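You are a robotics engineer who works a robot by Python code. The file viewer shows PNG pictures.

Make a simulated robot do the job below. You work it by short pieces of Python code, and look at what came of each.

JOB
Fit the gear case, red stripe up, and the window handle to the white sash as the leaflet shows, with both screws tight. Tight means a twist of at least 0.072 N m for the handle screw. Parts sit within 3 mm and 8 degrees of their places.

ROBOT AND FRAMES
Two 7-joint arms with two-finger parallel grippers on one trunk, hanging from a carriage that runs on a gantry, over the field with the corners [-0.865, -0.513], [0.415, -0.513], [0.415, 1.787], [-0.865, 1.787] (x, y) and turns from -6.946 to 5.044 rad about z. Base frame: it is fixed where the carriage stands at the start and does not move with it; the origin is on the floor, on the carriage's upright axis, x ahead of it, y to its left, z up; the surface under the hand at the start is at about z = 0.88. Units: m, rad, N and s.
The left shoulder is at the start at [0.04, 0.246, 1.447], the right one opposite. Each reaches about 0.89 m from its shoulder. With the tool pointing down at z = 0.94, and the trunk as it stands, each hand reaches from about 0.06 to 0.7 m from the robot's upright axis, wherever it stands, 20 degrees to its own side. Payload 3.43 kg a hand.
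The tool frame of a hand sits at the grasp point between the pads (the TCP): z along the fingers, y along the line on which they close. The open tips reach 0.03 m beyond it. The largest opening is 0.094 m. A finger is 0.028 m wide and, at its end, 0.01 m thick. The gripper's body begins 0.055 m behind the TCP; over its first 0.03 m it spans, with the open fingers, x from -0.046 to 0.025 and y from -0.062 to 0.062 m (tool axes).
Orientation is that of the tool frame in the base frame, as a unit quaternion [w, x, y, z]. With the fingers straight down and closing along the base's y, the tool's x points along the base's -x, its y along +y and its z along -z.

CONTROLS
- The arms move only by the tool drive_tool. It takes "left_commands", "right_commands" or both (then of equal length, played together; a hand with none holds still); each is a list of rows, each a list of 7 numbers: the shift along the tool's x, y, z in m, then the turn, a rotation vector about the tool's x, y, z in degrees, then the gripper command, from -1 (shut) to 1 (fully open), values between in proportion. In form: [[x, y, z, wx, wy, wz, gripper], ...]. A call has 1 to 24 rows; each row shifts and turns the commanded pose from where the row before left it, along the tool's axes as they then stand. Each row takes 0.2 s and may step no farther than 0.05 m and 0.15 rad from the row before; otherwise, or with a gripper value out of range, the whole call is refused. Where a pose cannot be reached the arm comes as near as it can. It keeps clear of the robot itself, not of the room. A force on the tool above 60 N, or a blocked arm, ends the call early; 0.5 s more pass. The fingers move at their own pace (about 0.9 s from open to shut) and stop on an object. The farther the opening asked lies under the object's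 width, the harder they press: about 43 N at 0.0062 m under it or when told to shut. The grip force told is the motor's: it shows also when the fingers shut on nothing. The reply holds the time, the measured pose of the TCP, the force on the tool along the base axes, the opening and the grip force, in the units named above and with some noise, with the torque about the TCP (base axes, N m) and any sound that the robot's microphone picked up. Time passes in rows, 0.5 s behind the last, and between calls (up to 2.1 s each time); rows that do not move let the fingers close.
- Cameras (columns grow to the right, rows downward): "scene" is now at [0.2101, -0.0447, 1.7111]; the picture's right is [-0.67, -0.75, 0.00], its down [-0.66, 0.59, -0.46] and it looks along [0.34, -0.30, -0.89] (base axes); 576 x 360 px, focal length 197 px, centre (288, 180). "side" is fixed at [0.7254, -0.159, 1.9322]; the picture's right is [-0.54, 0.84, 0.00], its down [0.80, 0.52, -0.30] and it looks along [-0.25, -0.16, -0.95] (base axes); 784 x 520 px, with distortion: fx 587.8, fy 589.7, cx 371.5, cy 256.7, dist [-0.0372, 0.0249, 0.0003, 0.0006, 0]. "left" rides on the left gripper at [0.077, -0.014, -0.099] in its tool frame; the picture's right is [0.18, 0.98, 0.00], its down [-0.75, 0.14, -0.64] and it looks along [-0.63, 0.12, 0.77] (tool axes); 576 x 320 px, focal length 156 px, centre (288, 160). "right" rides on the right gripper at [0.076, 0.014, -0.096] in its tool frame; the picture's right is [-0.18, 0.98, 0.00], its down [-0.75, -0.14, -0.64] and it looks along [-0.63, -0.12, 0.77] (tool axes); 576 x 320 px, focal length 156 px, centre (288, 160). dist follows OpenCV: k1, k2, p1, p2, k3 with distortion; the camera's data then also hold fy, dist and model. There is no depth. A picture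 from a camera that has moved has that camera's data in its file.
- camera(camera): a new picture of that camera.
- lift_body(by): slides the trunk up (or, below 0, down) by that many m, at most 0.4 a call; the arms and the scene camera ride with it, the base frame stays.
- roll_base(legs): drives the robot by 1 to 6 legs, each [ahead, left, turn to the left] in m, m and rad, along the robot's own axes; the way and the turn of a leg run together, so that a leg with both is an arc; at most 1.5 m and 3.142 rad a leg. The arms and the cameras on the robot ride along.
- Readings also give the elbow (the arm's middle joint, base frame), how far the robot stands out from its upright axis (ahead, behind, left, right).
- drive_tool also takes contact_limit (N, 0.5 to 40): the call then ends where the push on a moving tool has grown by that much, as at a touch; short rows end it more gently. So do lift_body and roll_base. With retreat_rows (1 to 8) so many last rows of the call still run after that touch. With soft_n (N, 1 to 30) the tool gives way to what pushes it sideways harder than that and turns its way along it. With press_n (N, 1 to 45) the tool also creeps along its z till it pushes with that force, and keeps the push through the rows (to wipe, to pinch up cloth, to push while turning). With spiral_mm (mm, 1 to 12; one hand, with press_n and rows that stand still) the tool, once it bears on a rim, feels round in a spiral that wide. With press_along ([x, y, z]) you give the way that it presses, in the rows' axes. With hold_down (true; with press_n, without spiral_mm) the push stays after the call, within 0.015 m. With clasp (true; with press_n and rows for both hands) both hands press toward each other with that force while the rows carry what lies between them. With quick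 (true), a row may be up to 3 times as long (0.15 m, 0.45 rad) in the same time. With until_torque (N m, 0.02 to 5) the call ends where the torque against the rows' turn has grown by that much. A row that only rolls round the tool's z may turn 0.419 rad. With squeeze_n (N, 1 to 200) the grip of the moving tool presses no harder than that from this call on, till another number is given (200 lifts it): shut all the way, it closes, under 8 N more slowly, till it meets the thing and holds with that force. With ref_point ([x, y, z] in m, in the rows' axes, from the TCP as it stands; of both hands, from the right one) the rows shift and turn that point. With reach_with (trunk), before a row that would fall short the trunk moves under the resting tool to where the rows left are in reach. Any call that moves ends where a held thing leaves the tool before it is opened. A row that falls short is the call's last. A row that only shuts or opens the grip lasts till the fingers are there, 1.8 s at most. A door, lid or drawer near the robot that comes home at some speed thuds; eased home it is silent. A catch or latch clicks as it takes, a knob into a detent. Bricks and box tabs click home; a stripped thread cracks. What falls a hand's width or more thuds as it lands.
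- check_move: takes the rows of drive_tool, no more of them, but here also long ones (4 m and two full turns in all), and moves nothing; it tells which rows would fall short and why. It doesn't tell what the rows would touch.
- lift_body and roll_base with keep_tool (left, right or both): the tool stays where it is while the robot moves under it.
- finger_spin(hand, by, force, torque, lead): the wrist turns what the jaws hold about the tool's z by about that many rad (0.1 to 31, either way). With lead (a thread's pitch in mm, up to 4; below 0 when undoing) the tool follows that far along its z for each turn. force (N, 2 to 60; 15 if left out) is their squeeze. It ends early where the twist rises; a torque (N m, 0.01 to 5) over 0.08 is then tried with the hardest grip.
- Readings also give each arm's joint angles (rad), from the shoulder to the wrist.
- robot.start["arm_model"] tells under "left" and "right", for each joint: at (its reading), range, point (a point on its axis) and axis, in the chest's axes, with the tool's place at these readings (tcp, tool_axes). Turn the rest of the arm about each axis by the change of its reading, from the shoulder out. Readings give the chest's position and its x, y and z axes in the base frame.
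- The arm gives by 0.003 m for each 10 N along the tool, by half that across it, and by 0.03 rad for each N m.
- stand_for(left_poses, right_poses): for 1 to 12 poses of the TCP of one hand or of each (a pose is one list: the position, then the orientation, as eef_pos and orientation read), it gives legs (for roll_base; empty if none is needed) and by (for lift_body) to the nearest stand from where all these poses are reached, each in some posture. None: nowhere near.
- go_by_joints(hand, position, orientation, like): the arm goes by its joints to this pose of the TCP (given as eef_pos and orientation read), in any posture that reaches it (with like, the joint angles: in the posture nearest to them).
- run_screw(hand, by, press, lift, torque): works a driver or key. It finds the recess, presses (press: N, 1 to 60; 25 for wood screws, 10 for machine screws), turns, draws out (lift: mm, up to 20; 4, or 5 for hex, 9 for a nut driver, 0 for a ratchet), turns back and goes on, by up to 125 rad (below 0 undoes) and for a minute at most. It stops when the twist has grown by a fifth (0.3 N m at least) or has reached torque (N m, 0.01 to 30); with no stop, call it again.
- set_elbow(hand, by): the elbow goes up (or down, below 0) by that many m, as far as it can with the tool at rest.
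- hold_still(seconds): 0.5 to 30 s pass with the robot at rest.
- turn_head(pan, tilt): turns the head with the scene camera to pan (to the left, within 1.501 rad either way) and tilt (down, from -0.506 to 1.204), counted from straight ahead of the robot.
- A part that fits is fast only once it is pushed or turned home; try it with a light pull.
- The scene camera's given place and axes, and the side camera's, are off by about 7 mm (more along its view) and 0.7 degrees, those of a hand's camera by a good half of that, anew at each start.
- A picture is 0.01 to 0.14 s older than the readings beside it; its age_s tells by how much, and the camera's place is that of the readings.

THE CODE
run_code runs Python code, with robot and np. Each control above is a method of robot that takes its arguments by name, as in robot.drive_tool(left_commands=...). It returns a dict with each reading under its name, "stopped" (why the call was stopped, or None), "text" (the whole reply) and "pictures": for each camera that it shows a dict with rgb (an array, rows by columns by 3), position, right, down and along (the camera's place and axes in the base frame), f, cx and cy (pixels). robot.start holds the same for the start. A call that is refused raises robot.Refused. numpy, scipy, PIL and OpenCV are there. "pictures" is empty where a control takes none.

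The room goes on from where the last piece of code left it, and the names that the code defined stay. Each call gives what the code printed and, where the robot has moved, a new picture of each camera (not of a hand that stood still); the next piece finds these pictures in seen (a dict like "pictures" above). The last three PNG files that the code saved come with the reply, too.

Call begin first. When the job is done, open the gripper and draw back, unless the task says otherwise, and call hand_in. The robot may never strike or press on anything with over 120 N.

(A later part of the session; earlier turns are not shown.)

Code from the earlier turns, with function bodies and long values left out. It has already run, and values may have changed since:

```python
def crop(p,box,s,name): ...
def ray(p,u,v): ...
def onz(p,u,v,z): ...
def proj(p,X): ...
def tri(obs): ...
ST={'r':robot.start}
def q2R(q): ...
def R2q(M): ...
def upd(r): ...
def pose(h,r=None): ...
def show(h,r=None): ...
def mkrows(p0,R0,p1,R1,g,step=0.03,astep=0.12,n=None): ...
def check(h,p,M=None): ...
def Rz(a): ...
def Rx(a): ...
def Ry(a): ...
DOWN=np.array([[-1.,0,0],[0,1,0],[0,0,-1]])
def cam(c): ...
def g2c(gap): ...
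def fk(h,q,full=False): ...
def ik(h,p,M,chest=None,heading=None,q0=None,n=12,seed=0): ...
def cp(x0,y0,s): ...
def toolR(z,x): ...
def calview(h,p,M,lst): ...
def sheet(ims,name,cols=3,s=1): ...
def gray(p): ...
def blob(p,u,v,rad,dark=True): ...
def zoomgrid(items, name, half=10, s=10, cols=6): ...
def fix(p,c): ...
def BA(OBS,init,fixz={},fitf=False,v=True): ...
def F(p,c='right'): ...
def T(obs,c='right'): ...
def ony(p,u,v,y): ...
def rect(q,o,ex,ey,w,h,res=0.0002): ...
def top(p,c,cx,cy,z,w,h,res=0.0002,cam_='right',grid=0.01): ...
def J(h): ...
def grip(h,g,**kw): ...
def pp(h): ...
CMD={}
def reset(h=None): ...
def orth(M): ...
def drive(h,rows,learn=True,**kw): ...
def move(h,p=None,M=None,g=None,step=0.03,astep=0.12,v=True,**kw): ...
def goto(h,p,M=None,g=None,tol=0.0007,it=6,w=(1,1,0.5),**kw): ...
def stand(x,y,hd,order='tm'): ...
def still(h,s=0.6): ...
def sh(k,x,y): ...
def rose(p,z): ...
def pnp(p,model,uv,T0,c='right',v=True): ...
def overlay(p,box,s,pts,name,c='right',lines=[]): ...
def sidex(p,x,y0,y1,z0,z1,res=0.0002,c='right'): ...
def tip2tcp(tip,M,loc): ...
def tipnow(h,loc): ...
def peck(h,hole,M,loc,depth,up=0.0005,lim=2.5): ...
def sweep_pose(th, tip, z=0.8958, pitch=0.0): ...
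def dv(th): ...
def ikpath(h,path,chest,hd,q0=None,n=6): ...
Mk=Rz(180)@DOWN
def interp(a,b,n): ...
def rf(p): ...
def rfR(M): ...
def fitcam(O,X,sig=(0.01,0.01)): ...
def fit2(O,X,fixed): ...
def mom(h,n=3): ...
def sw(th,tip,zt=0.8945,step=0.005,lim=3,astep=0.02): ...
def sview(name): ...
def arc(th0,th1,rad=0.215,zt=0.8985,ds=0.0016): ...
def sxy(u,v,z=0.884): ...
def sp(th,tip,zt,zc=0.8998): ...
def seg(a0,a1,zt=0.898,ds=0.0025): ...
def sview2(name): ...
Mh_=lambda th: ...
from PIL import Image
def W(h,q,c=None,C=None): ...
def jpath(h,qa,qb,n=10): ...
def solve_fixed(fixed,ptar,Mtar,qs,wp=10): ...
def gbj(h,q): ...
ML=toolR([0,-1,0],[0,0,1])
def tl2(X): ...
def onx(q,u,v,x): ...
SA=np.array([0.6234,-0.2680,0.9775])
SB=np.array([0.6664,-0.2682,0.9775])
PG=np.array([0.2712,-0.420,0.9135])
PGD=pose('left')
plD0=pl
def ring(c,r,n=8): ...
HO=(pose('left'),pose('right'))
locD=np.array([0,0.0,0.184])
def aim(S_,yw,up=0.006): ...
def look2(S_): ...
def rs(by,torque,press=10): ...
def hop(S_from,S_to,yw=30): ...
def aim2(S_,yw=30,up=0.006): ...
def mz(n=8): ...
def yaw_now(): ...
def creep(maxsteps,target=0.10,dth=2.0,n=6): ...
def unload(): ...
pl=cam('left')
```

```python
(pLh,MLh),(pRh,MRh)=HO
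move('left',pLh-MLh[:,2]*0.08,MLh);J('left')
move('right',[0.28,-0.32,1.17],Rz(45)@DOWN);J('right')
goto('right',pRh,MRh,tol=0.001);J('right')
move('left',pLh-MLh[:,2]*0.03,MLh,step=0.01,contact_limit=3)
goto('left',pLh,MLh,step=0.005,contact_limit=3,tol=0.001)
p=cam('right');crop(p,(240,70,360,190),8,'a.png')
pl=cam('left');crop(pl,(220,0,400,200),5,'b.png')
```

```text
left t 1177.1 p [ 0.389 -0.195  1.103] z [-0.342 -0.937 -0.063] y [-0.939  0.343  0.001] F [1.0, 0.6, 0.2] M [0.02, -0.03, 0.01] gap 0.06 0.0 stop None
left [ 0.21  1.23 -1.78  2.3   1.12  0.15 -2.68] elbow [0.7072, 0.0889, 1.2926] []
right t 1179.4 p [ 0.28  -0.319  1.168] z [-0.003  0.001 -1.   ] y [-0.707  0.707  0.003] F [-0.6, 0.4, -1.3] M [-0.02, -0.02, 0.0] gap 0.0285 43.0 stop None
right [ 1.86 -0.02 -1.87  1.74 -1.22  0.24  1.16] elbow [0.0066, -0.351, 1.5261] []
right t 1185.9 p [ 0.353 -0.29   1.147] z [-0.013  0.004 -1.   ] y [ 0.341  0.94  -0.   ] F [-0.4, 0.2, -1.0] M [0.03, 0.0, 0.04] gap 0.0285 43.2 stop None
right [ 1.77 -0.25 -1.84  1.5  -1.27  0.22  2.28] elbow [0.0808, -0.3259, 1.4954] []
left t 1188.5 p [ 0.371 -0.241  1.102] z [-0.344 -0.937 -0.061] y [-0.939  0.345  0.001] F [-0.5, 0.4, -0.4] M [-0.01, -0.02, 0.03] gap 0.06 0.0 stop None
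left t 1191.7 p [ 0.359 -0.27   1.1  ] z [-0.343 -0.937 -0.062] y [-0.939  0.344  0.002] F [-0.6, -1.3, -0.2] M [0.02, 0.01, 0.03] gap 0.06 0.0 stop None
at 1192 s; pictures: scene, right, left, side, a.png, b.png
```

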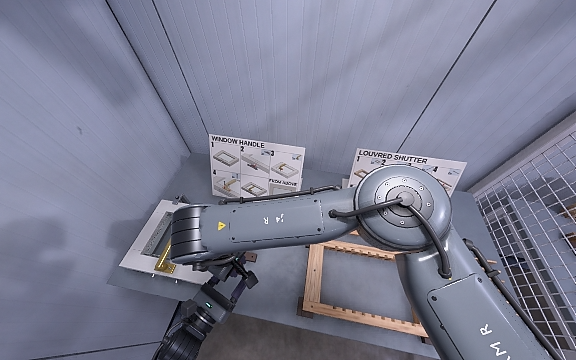

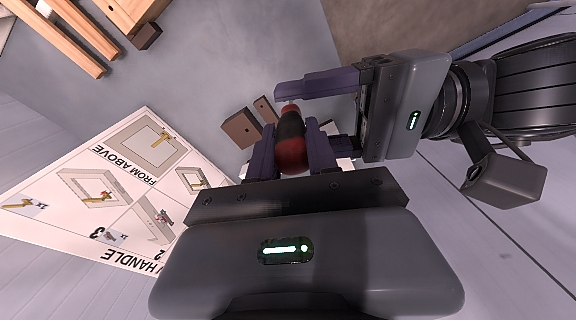

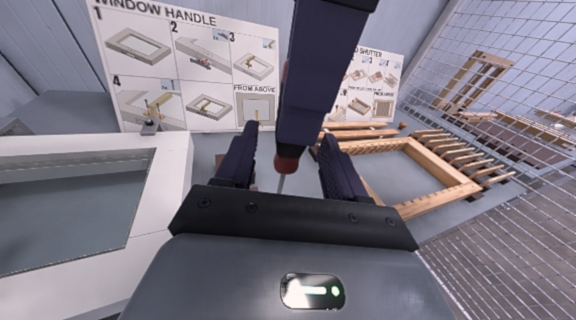

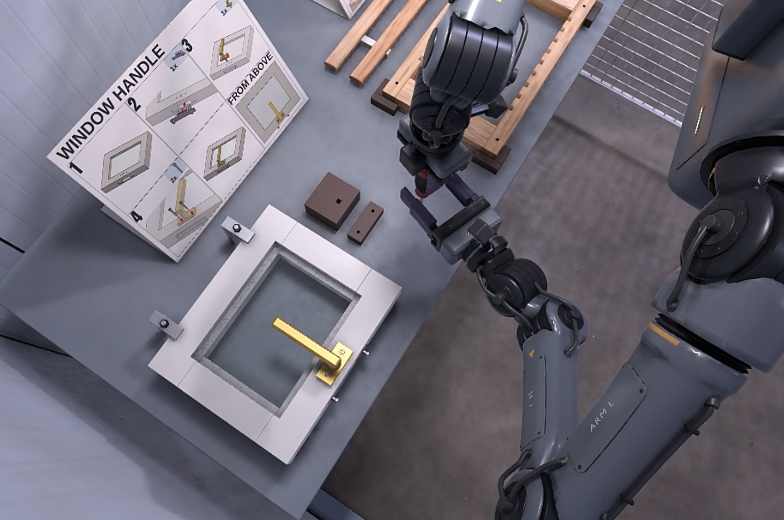

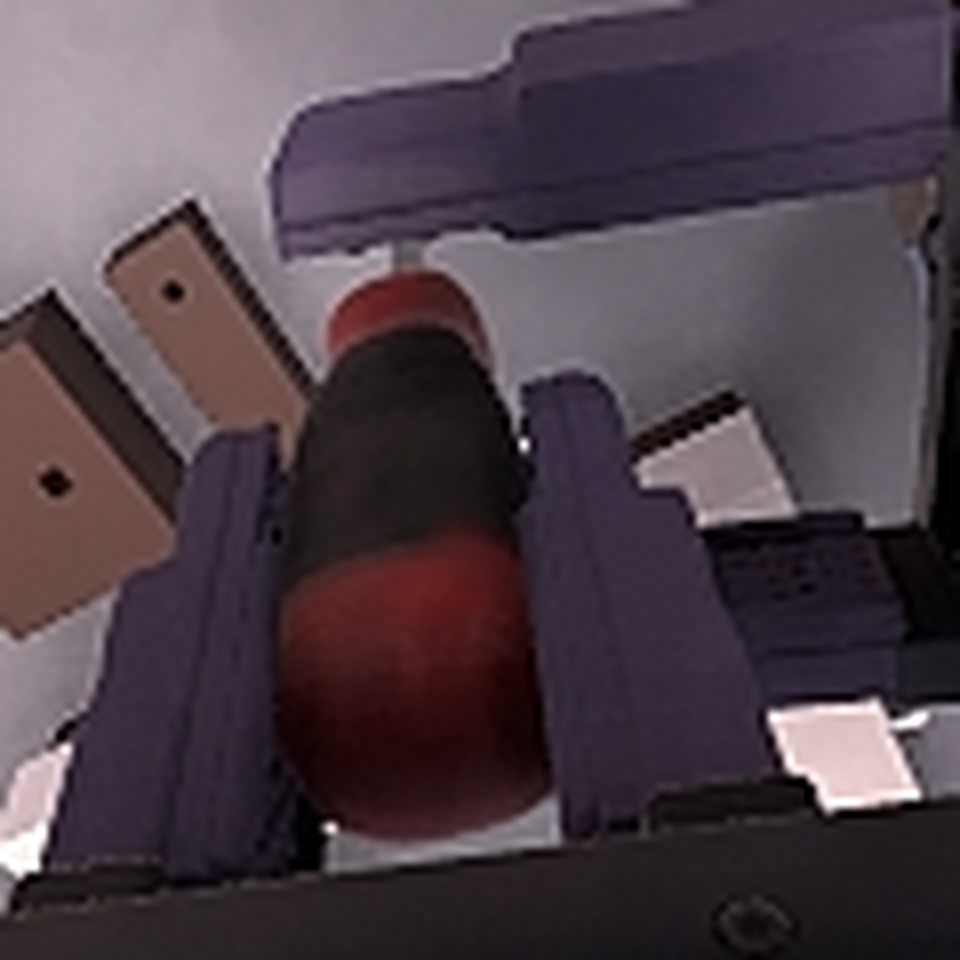

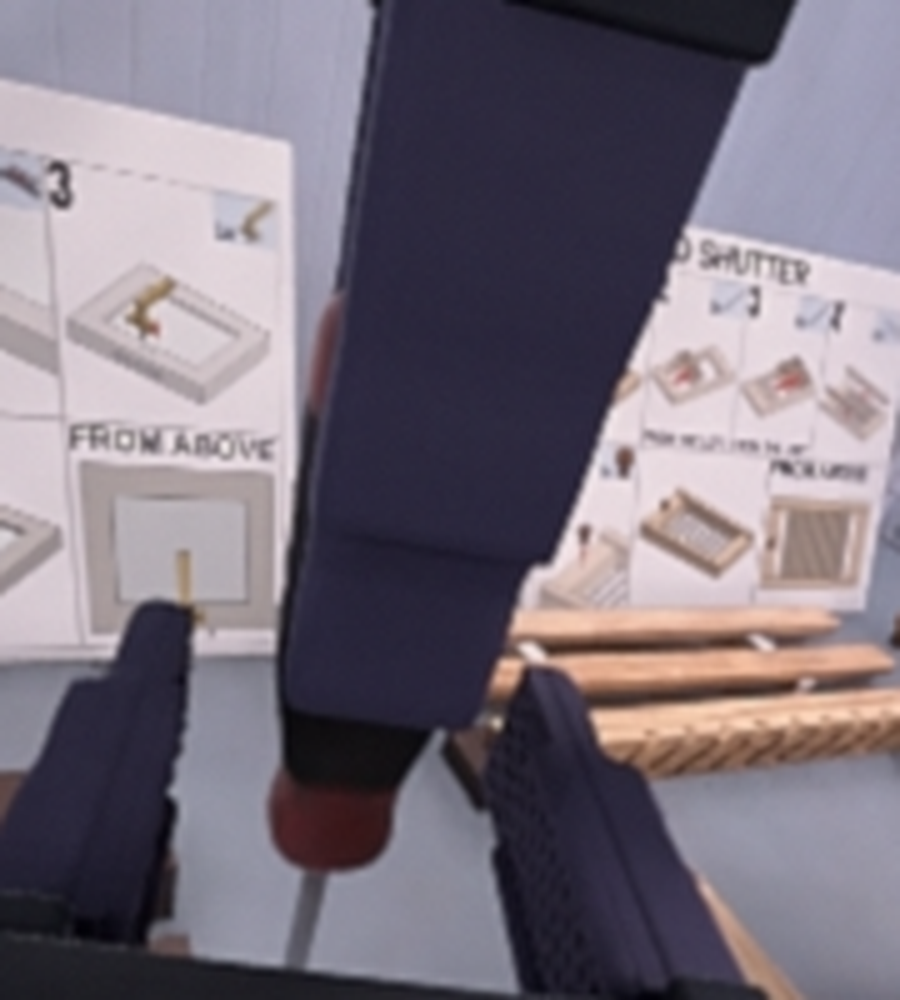

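```python
grip('left',-1);still('left');show('right')
if 0.028<ST['r']['left_finger_gap']<0.034 and ST['r']['left_finger_force']>35:
    grip('right',g2c(0.055));still('left')
    pc,Mc,_=CMD['right']
    move('right',pc-Mc[:,2]*0.075,step=0.012)
    move('right',[0.20,-0.31,1.25],Rz(45)@DOWN)
    move('right',[-0.05,-0.35,1.22],Rz(110)@DOWN,g=1);J('right')
pl=cam('left');crop(pl,(200,20,400,200),5,'b.png');crop(plD0,(200,20,400,200),5,'a.png')
```

```text
left t 1192.7 p [ 0.36  -0.271  1.099] z [-0.344 -0.938 -0.051] y [-0.939  0.344  0.004] F [-0.7, -0.8, -0.7] M [-0.03, 0.05, 0.04] gap 0.0307 42.5 stop None
left t 1193.3 p [ 0.36  -0.271  1.099] z [-0.344 -0.938 -0.051] y [-0.939  0.344  0.004] F [0.4, 0.2, -0.3] M [0.01, 0.06, 0.02] gap 0.0307 42.5 stop None
right t 1193.3 p [ 0.353 -0.29   1.147] z [-0.014  0.002 -1.   ] y [ 0.341  0.94  -0.002] F [0.0, 0.7, 0.1] M [0.0, -0.05, -0.02] gap 0.0285 42.6 stop None
right t 1194.3 p [ 0.354 -0.29   1.146] z [-0.013  0.004 -1.   ] y [ 0.339  0.941 -0.   ] F [0.6, 0.1, 0.2] M [0.02, 0.01, 0.04] gap 0.0547 0.1 stop None
left t 1194.9 p [ 0.359 -0.271  1.099] z [-0.347 -0.936 -0.053] y [-0.938  0.348  0.002] F [-0.7, -0.1, 0.0] M [0.02, -0.01, -0.05] gap 0.0307 43.2 stop None
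right t 1196.8 p [ 0.354 -0.287  1.223] z [-0.013  0.004 -1.   ] y [ 0.339  0.941 -0.   ] F [0.7, -0.1, -0.1] M [-0.01, -0.03, 0.04] gap 0.0547 0.1 stop None
right t 1199.2 p [ 0.201 -0.309  1.248] z [-0.002  0.006 -1.   ] y [-0.709  0.705  0.006] F [-0.8, 0.5, 0.2] M [-0.02, 0.03, -0.04] gap 0.0547 0.0 stop None
right t 1201.6 p [-0.052 -0.352  1.219] z [ 0.002  0.006 -1.   ] y [-0.938 -0.348 -0.004] F [0.1, 1.1, 0.3] M [0.01, 0.01, 0.0] gap 0.0936 0.0 stop None
right [ 2.31  0.94 -2.28  2.34 -1.23  0.25 -0.46] elbow [-0.3104, -0.2557, 1.5684] []
at 1202 s; pictures: scene, right, left, side, b.png, a.png
```

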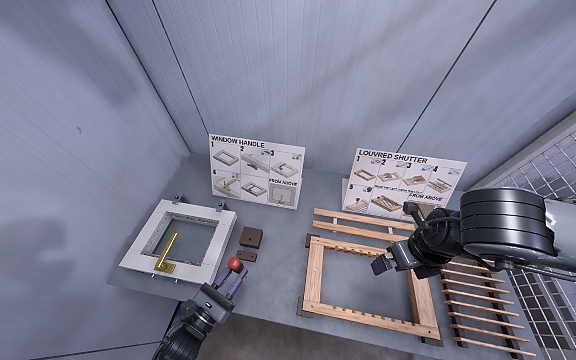

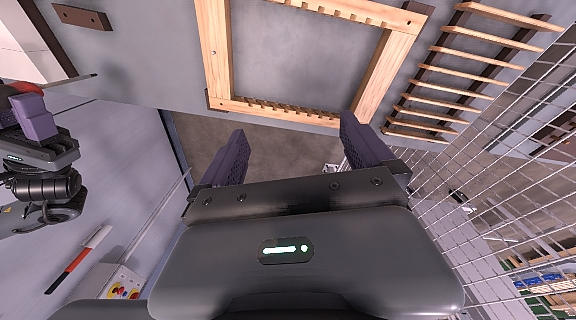

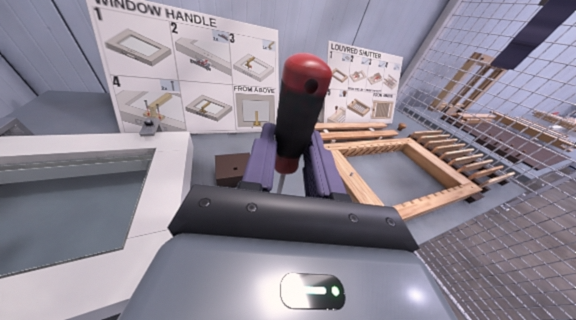

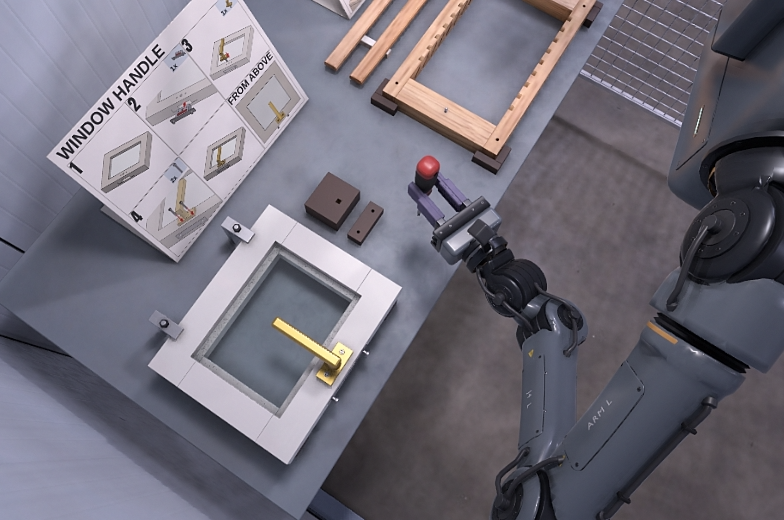

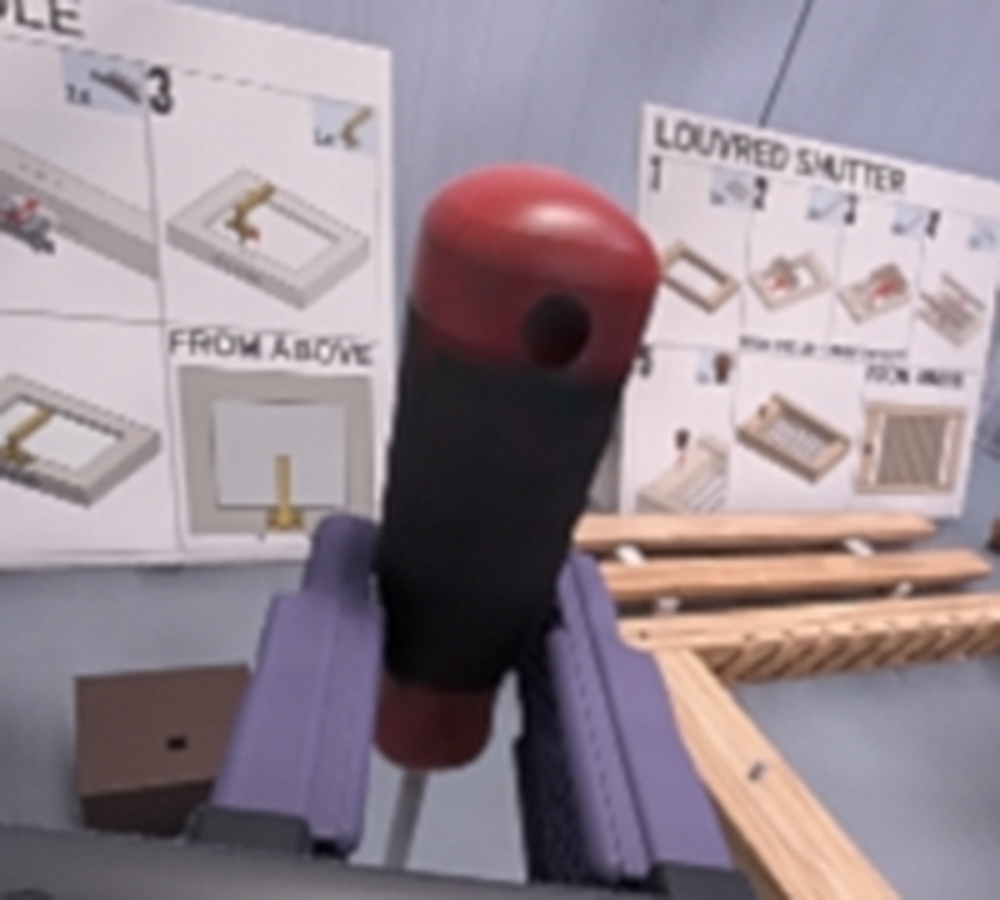

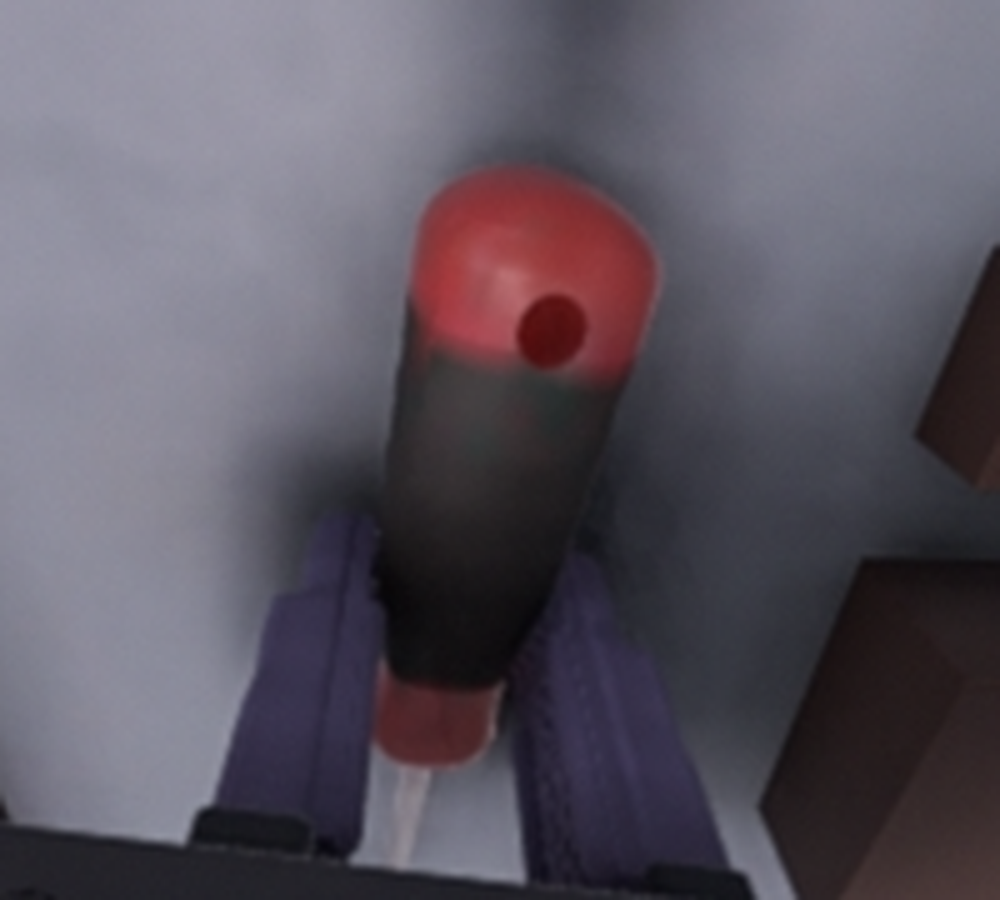

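```python
def ok(r): return not r['stopped'] and 'out of reach' not in r['text']
seq=[([0.35,-0.33,1.11],Rz(-20)@Rx(-45)@Rz(90)@DOWN),([0.34,-0.36,1.10],Rz(70)@DOWN),([0.33,-0.36,1.10],Rz(135)@DOWN),([0.31,-0.38,1.09],Rz(200)@DOWN),([PG[0],PG[1],1.04],PGD[1])]
good=True
for p_,M_ in seq:
    r=move('left',p_,M_,step=0.02,astep=0.09);J('left')
    if not ok(r): good=False;break
if good:
    upd(robot.lift_body(by=-0.04));reset();show('left')
    move('left',[PG[0],PG[1],0.93],PGD[1],step=0.015)
    move('left',[PG[0],PG[1],0.9115],PGD[1],step=0.002,contact_limit=3);still('left')
```

```text
left t 1204.4 p [ 0.349 -0.331  1.109] z [-0.248 -0.669 -0.701] y [-0.939  0.343  0.004] F [0.7, -0.4, -0.6] M [-0.05, -0.02, -0.01] gap 0.0307 42.6 stop None
left [ 0.91  1.08 -1.44  2.37 -0.47 -0.86 -1.53] elbow [0.705, -0.043, 1.3235] []
left t 1206.8 p [ 0.337 -0.36   1.101] z [-0.002 -0.004 -1.   ] y [-0.94   0.341  0.001] F [0.6, 1.1, -0.7] M [-0.01, 0.01, -0.04] gap 0.0306 43.3 stop None
left [ 1.56  0.49 -1.78  1.85 -1.36 -0.07 -0.75] elbow [0.5845, -0.2283, 1.4294] []
left t 1210.1 p [ 0.329 -0.359  1.101] z [ 0.002 -0.005 -1.   ] y [-0.707 -0.707  0.002] F [0.2, 0.2, -0.9] M [-0.06, 0.01, -0.02] gap 0.0306 43.3 stop None
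left [ 1.67  0.44 -1.93  1.86 -1.24 -0.01  0.44] elbow [0.5696, -0.2388, 1.4598] []
left t 1213.1 p [ 0.31  -0.378  1.091] z [-0.002 -0.    -1.   ] y [ 0.337 -0.941 -0.   ] F [-0.8, -0.2, -0.5] M [0.03, -0.02, 0.04] gap 0.0306 43.2 stop None
left [ 1.65  0.36 -1.93  1.76 -1.23  0.    1.55] elbow [0.5466, -0.2482, 1.4532] []
left t 1215.9 p [ 0.271 -0.419  1.041] z [-0.007 -0.004 -1.   ] y [ 0.987 -0.162 -0.007] F [0.3, -0.1, -0.5] M [0.02, 0.0, 0.01] gap 0.0306 42.8 stop None
left [ 1.46  0.21 -1.83  1.45 -1.27 -0.07  2.47] elbow [0.5011, -0.2684, 1.3918] []
left t 1217.0 p [ 0.27  -0.419  0.999] z [-0.006 -0.005 -1.   ] y [ 0.987 -0.163 -0.005] F [-0.5, 0.2, -1.9] M [0.03, 0.0, 0.0] gap 0.0306 42.9 stop None
left t 1218.6 p [ 0.272 -0.42   0.93 ] z [-0.004 -0.001 -1.   ] y [ 0.987 -0.163 -0.004] F [-0.3, 0.2, -1.9] M [0.03, 0.0, 0.04] gap 0.0306 43.2 stop None
STOPPED stopped in row 10 (left hand): the force on the tool changed by as much as was asked; the commanded pose now l
left t 1221.2 p [ 0.271 -0.421  0.915] z [-0.004 -0.001 -1.   ] y [ 0.987 -0.163 -0.004] F [0.7, 0.8, 0.8] M [-0.01, 0.02, -0.01] gap 0.0306 43.1 stop stopped in row 10 (left hand): the force on the tool changed by as much as was asked; the commanded pose now lies on the row's line, as far along as the tool got
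left t 1221.8 p [ 0.271 -0.421  0.915] z [-0.004 -0.001 -1.   ] y [ 0.987 -0.163 -0.004] F [0.0, -0.3, -0.2] M [0.06, 0.0, -0.03] gap 0.0306 43.0 stop None
at 1222 s; pictures: scene, right, left, side
```

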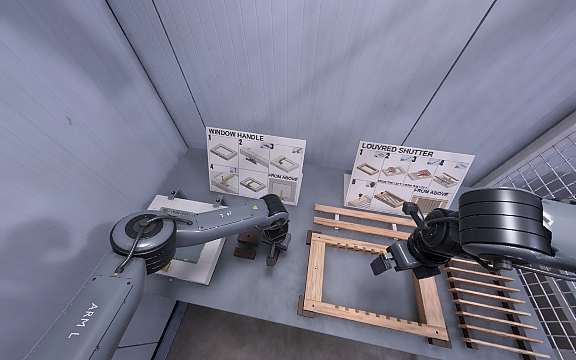

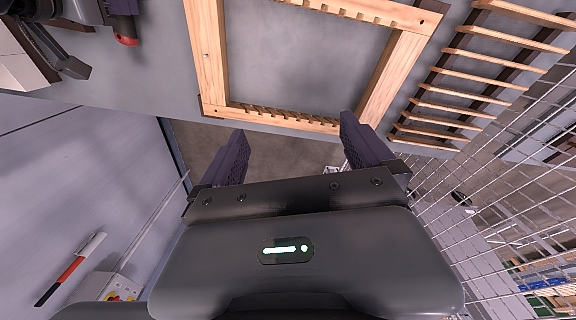

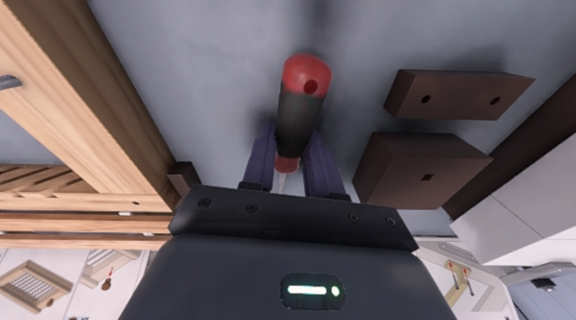

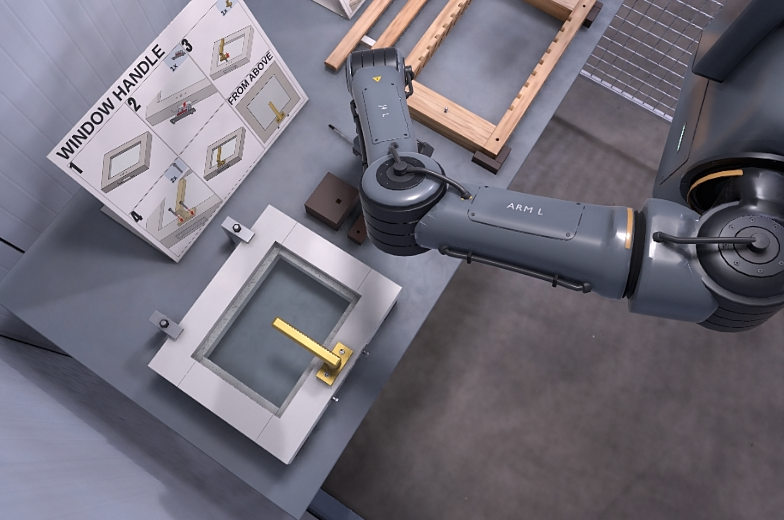

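```python
grip('left',g2c(0.038));still('left',1.0)
grip('left',g2c(0.055));still('left',1.0)
pl=cam('left');crop(pl,(200,20,400,200),5,'a.png')
move('left',[PG[0],PG[1],0.96],PGD[1],step=0.01)
move('left',[PG[0],PG[1],1.02],PGD[1],step=0.02);still('left',1.0)
pl=cam('left');Image.fromarray(top(pl,'left',0.266,-0.42,0.895,0.10,0.16,0.0002)).save('b.png')
```

```text
left t 1222.5 p [ 0.272 -0.419  0.914] z [ 0.002  0.001 -1.   ] y [ 0.987 -0.163  0.001] F [-1.5, 0.5, -0.5] M [-0.02, -0.02, -0.02] gap 0.0378 0.0 stop None
left t 1223.5 p [ 0.272 -0.419  0.914] z [ 0.002  0.001 -1.   ] y [ 0.986 -0.165  0.001] F [0.0, 0.6, -0.2] M [-0.01, 0.0, -0.02] gap 0.0378 0.0 stop None
left t 1224.3 p [ 0.272 -0.419  0.914] z [ 0.002  0.001 -1.   ] y [ 0.986 -0.165  0.001] F [0.4, -0.4, 0.5] M [0.01, -0.01, 0.01] gap 0.0545 0.0 stop None
left t 1225.3 p [ 0.272 -0.419  0.914] z [ 0.002  0.001 -1.   ] y [ 0.986 -0.165  0.001] F [-0.7, -0.6, -0.3] M [-0.04, -0.02, 0.02] gap 0.0545 0.2 stop None
left t 1226.7 p [ 0.272 -0.419  0.96 ] z [ 0.002  0.001 -1.   ] y [ 0.987 -0.163  0.001] F [-0.2, -0.2, 0.0] M [0.04, 0.03, 0.0] gap 0.0545 0.0 stop None
left t 1227.8 p [ 0.272 -0.42   1.018] z [ 0.003 -0.    -1.   ] y [ 0.987 -0.163  0.003] F [0.3, 0.3, 0.2] M [0.0, 0.04, -0.01] gap 0.0545 0.1 stop None
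left t 1228.8 p [ 0.272 -0.42   1.019] z [ 0.002  0.001 -1.   ] y [ 0.986 -0.165  0.001] F [0.2, -0.2, 0.2] M [-0.01, -0.03, 0.0] gap 0.0545 0.1 stop None
at 1229 s; pictures: scene, left, side, a.png, b.png
```

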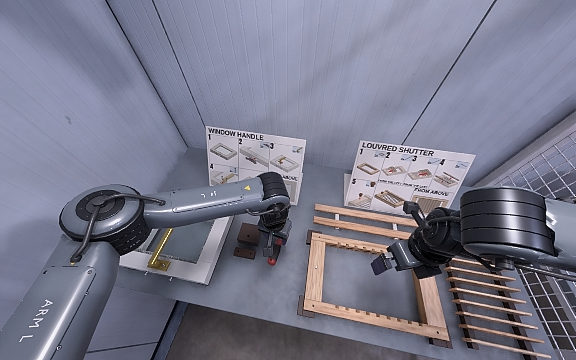

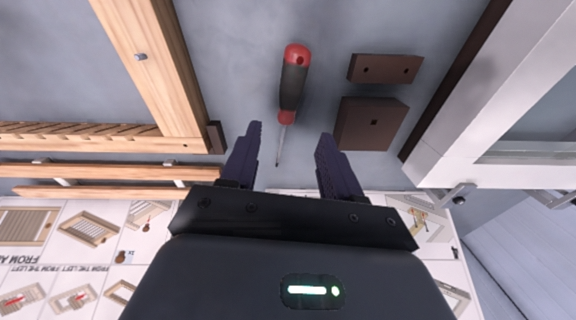

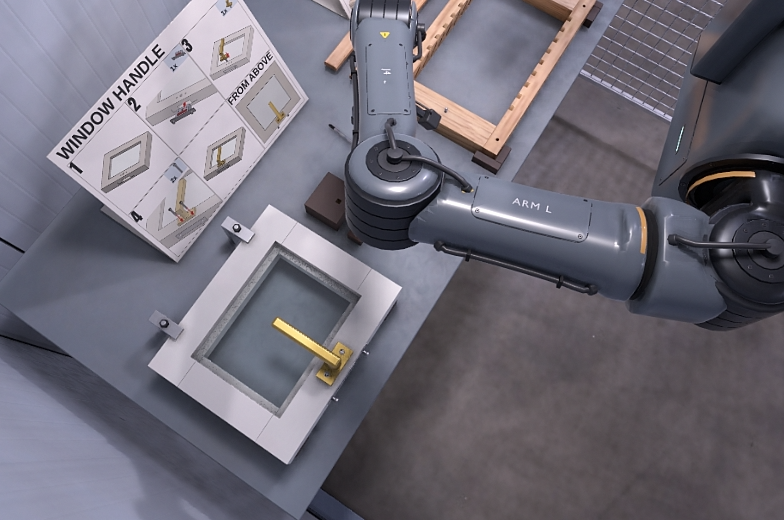

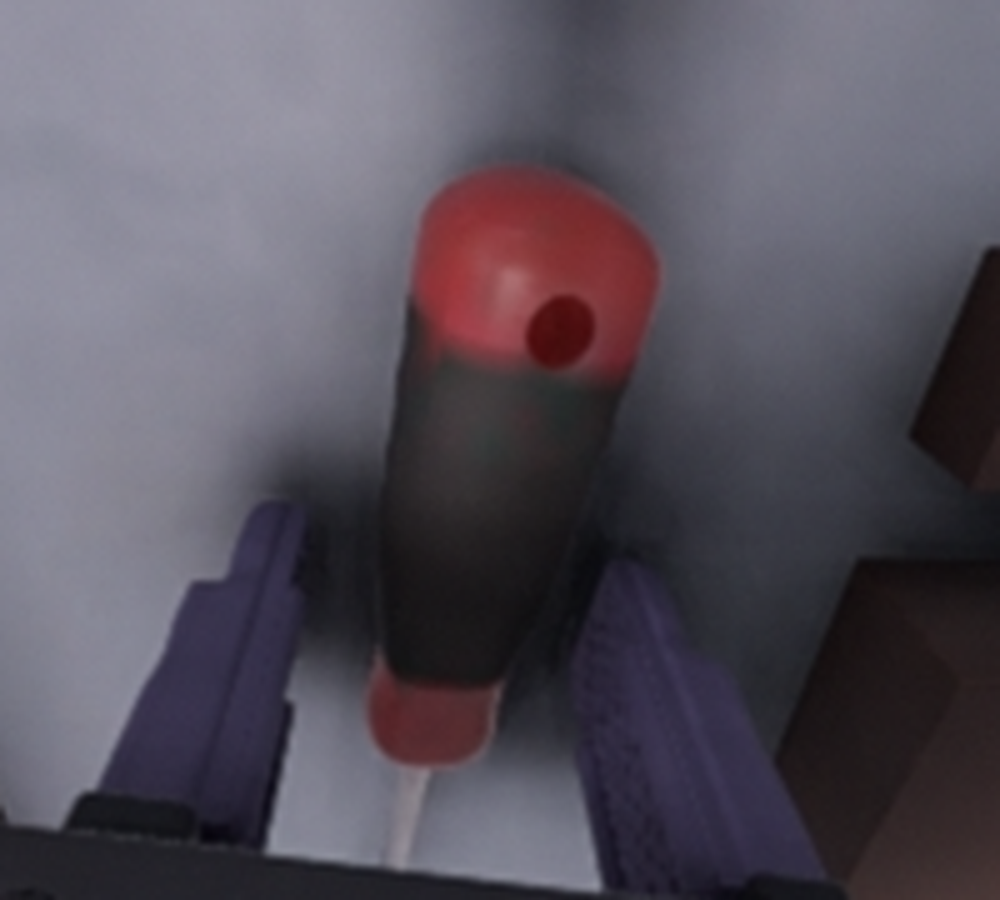

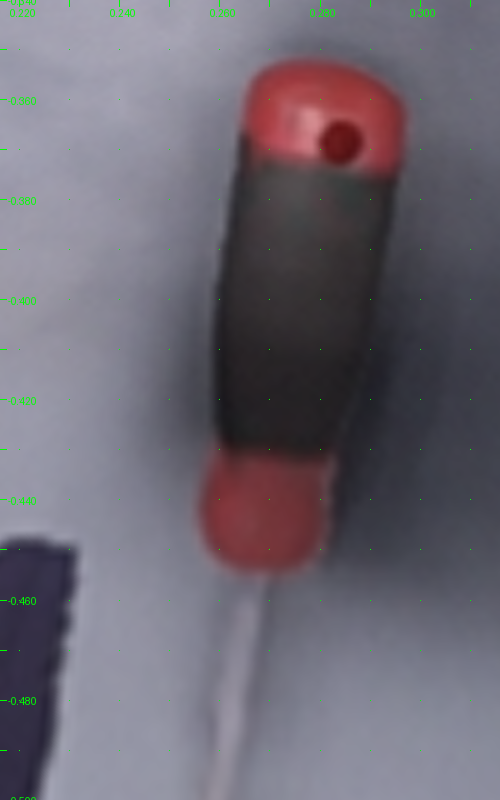

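```python
move('left',[0.33,-0.38,1.12],Rz(205)@DOWN,g=1)
move('left',[0.58,-0.31,1.10],Mk);J('left');pF=cam('left')
Image.fromarray(top(pF,'left',0.645,-0.31,0.969,0.16,0.22,0.00025)).save('a.png')
move('left',[0.42,-0.32,1.17],Rz(160)@DOWN)
stand(0.10,0.42,np.radians(-80))
upd(robot.hold_still(seconds=3));show('left');show('right')
p1=cam('side');p0=robot.start['pictures']['side']
Image.fromarray(np.concatenate([p0['rgb'][:,:640],p1['rgb'][:,:640]],1)).resize((1920,780),Image.LANCZOS).save('b.png')
```

```text
left t 1230.9 p [ 0.331 -0.382  1.121] z [-0.004 -0.001 -1.   ] y [ 0.418 -0.908 -0.001] F [0.2, -0.1, -0.2] M [-0.04, -0.02, 0.02] gap 0.0938 0.0 stop None
left t 1233.2 p [ 0.581 -0.31   1.101] z [-0.004  0.002 -1.   ] y [-0.    -1.    -0.002] F [-0.6, 0.5, -0.8] M [0.0, 0.02, -0.02] gap 0.0938 0.1 stop None
left [ 2.01  1.06 -2.25  1.96 -1.23  0.1   0.66] elbow [0.7059, -0.0708, 1.4612] []
left t 1235.4 p [ 0.42  -0.32   1.171] z [ 0.002 -0.    -1.   ] y [-0.343 -0.939 -0.   ] F [-0.4, 0.4, 0.3] M [-0.01, 0.03, 0.01] gap 0.0938 0.0 stop None
stand [0.0986, 0.4126, -1.402] None [0.1004, 0.4128, 1.3969]
left t 1241.3 p [0.37  0.041 1.169] z [ 0.     0.002 -1.   ] y [-0.348 -0.937 -0.002] F [-0.7, 0.3, -0.7] M [0.01, -0.01, 0.0] gap 0.0938 0.0 stop None
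right t 1241.3 p [-0.103  0.015  1.178] z [ 0.002  0.006 -1.   ] y [-0.941 -0.339 -0.004] F [-0.2, -0.3, -0.8] M [-0.02, -0.01, 0.01] gap 0.0936 0.0 stop None
at 1241 s; pictures: scene, right, left, side, a.png, b.png
```

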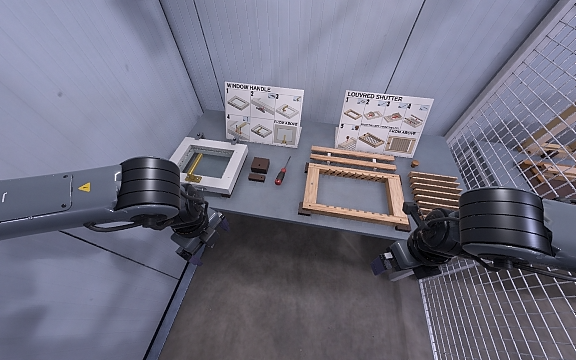

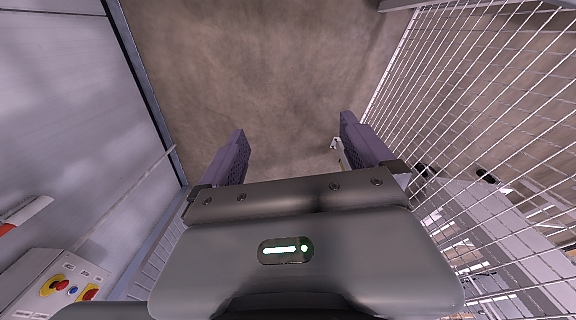

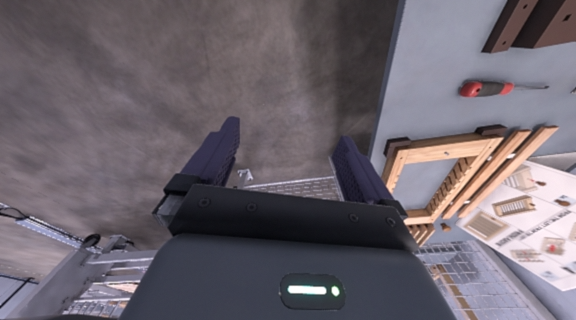

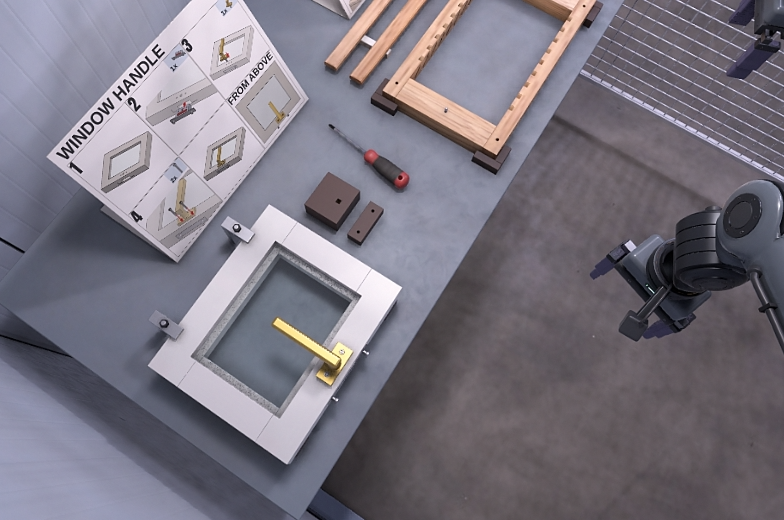

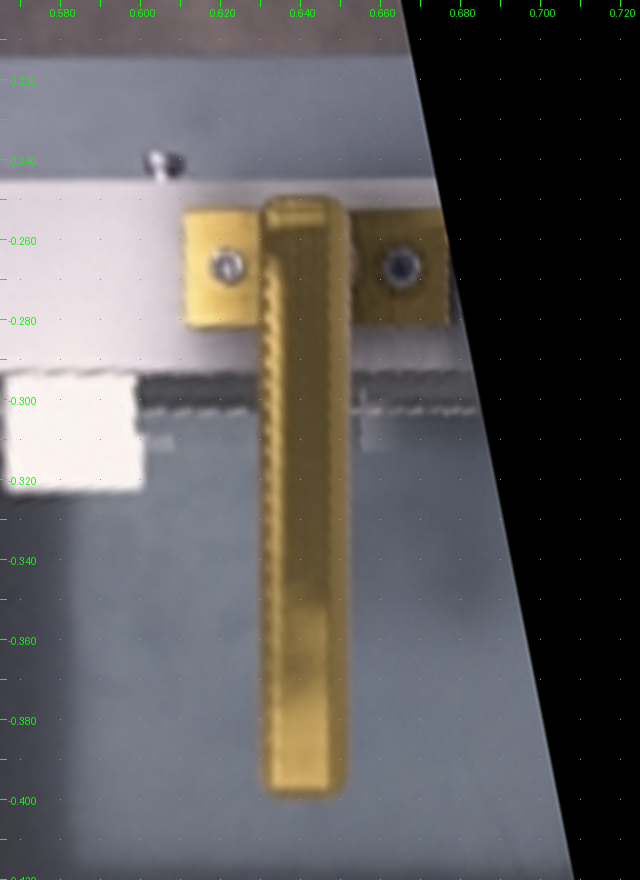

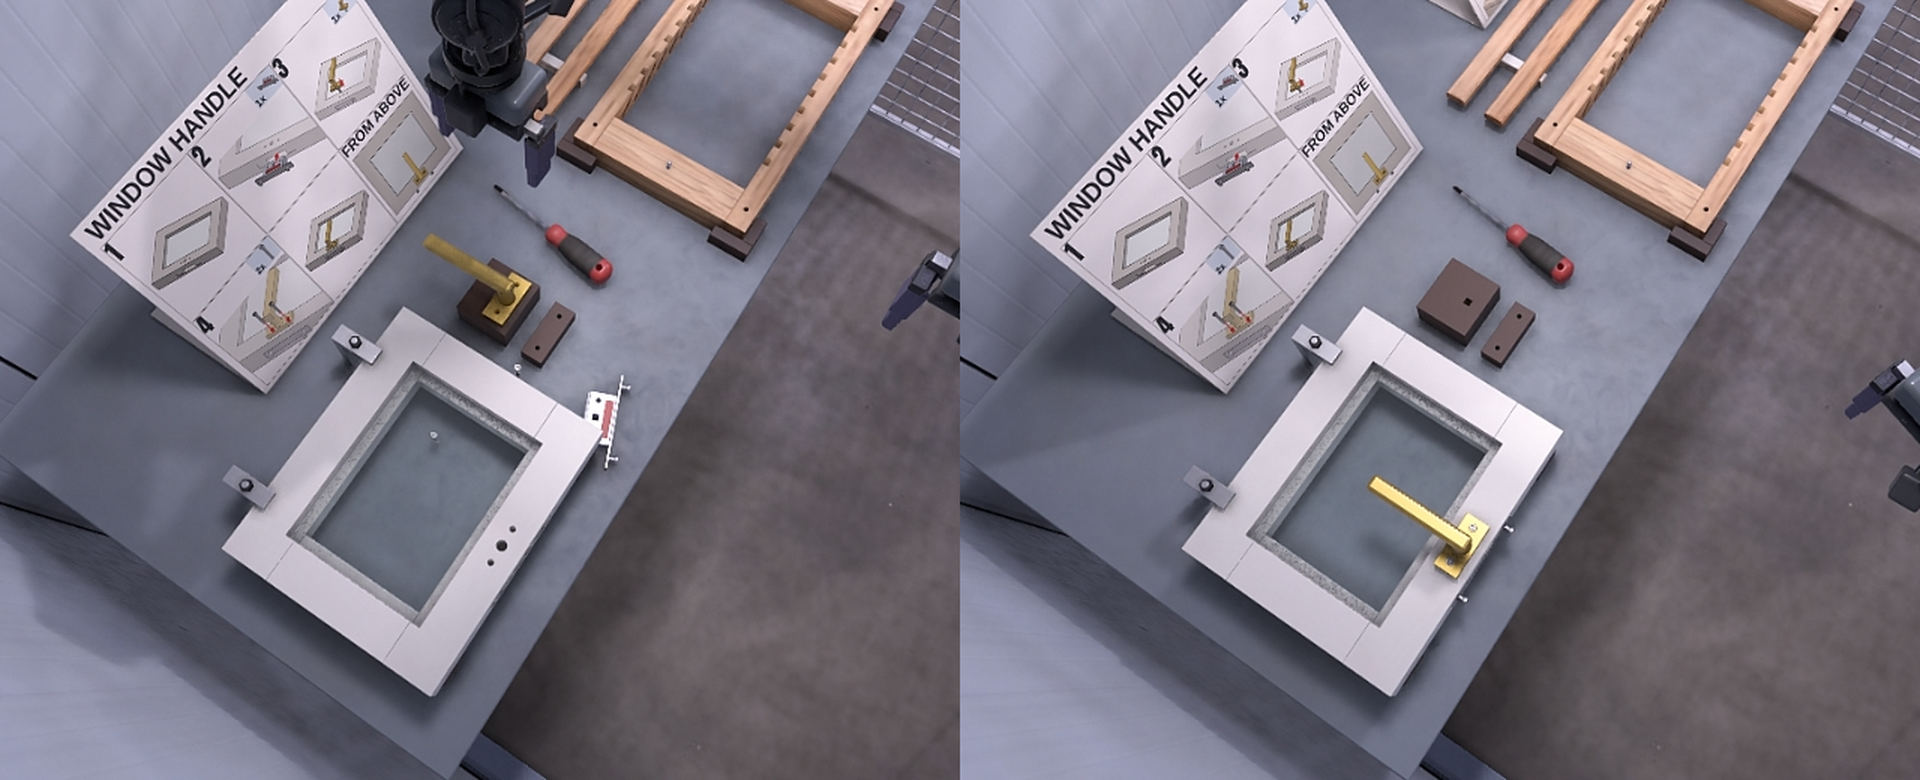

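Request:
hand_in()

```text
Handed in.
```

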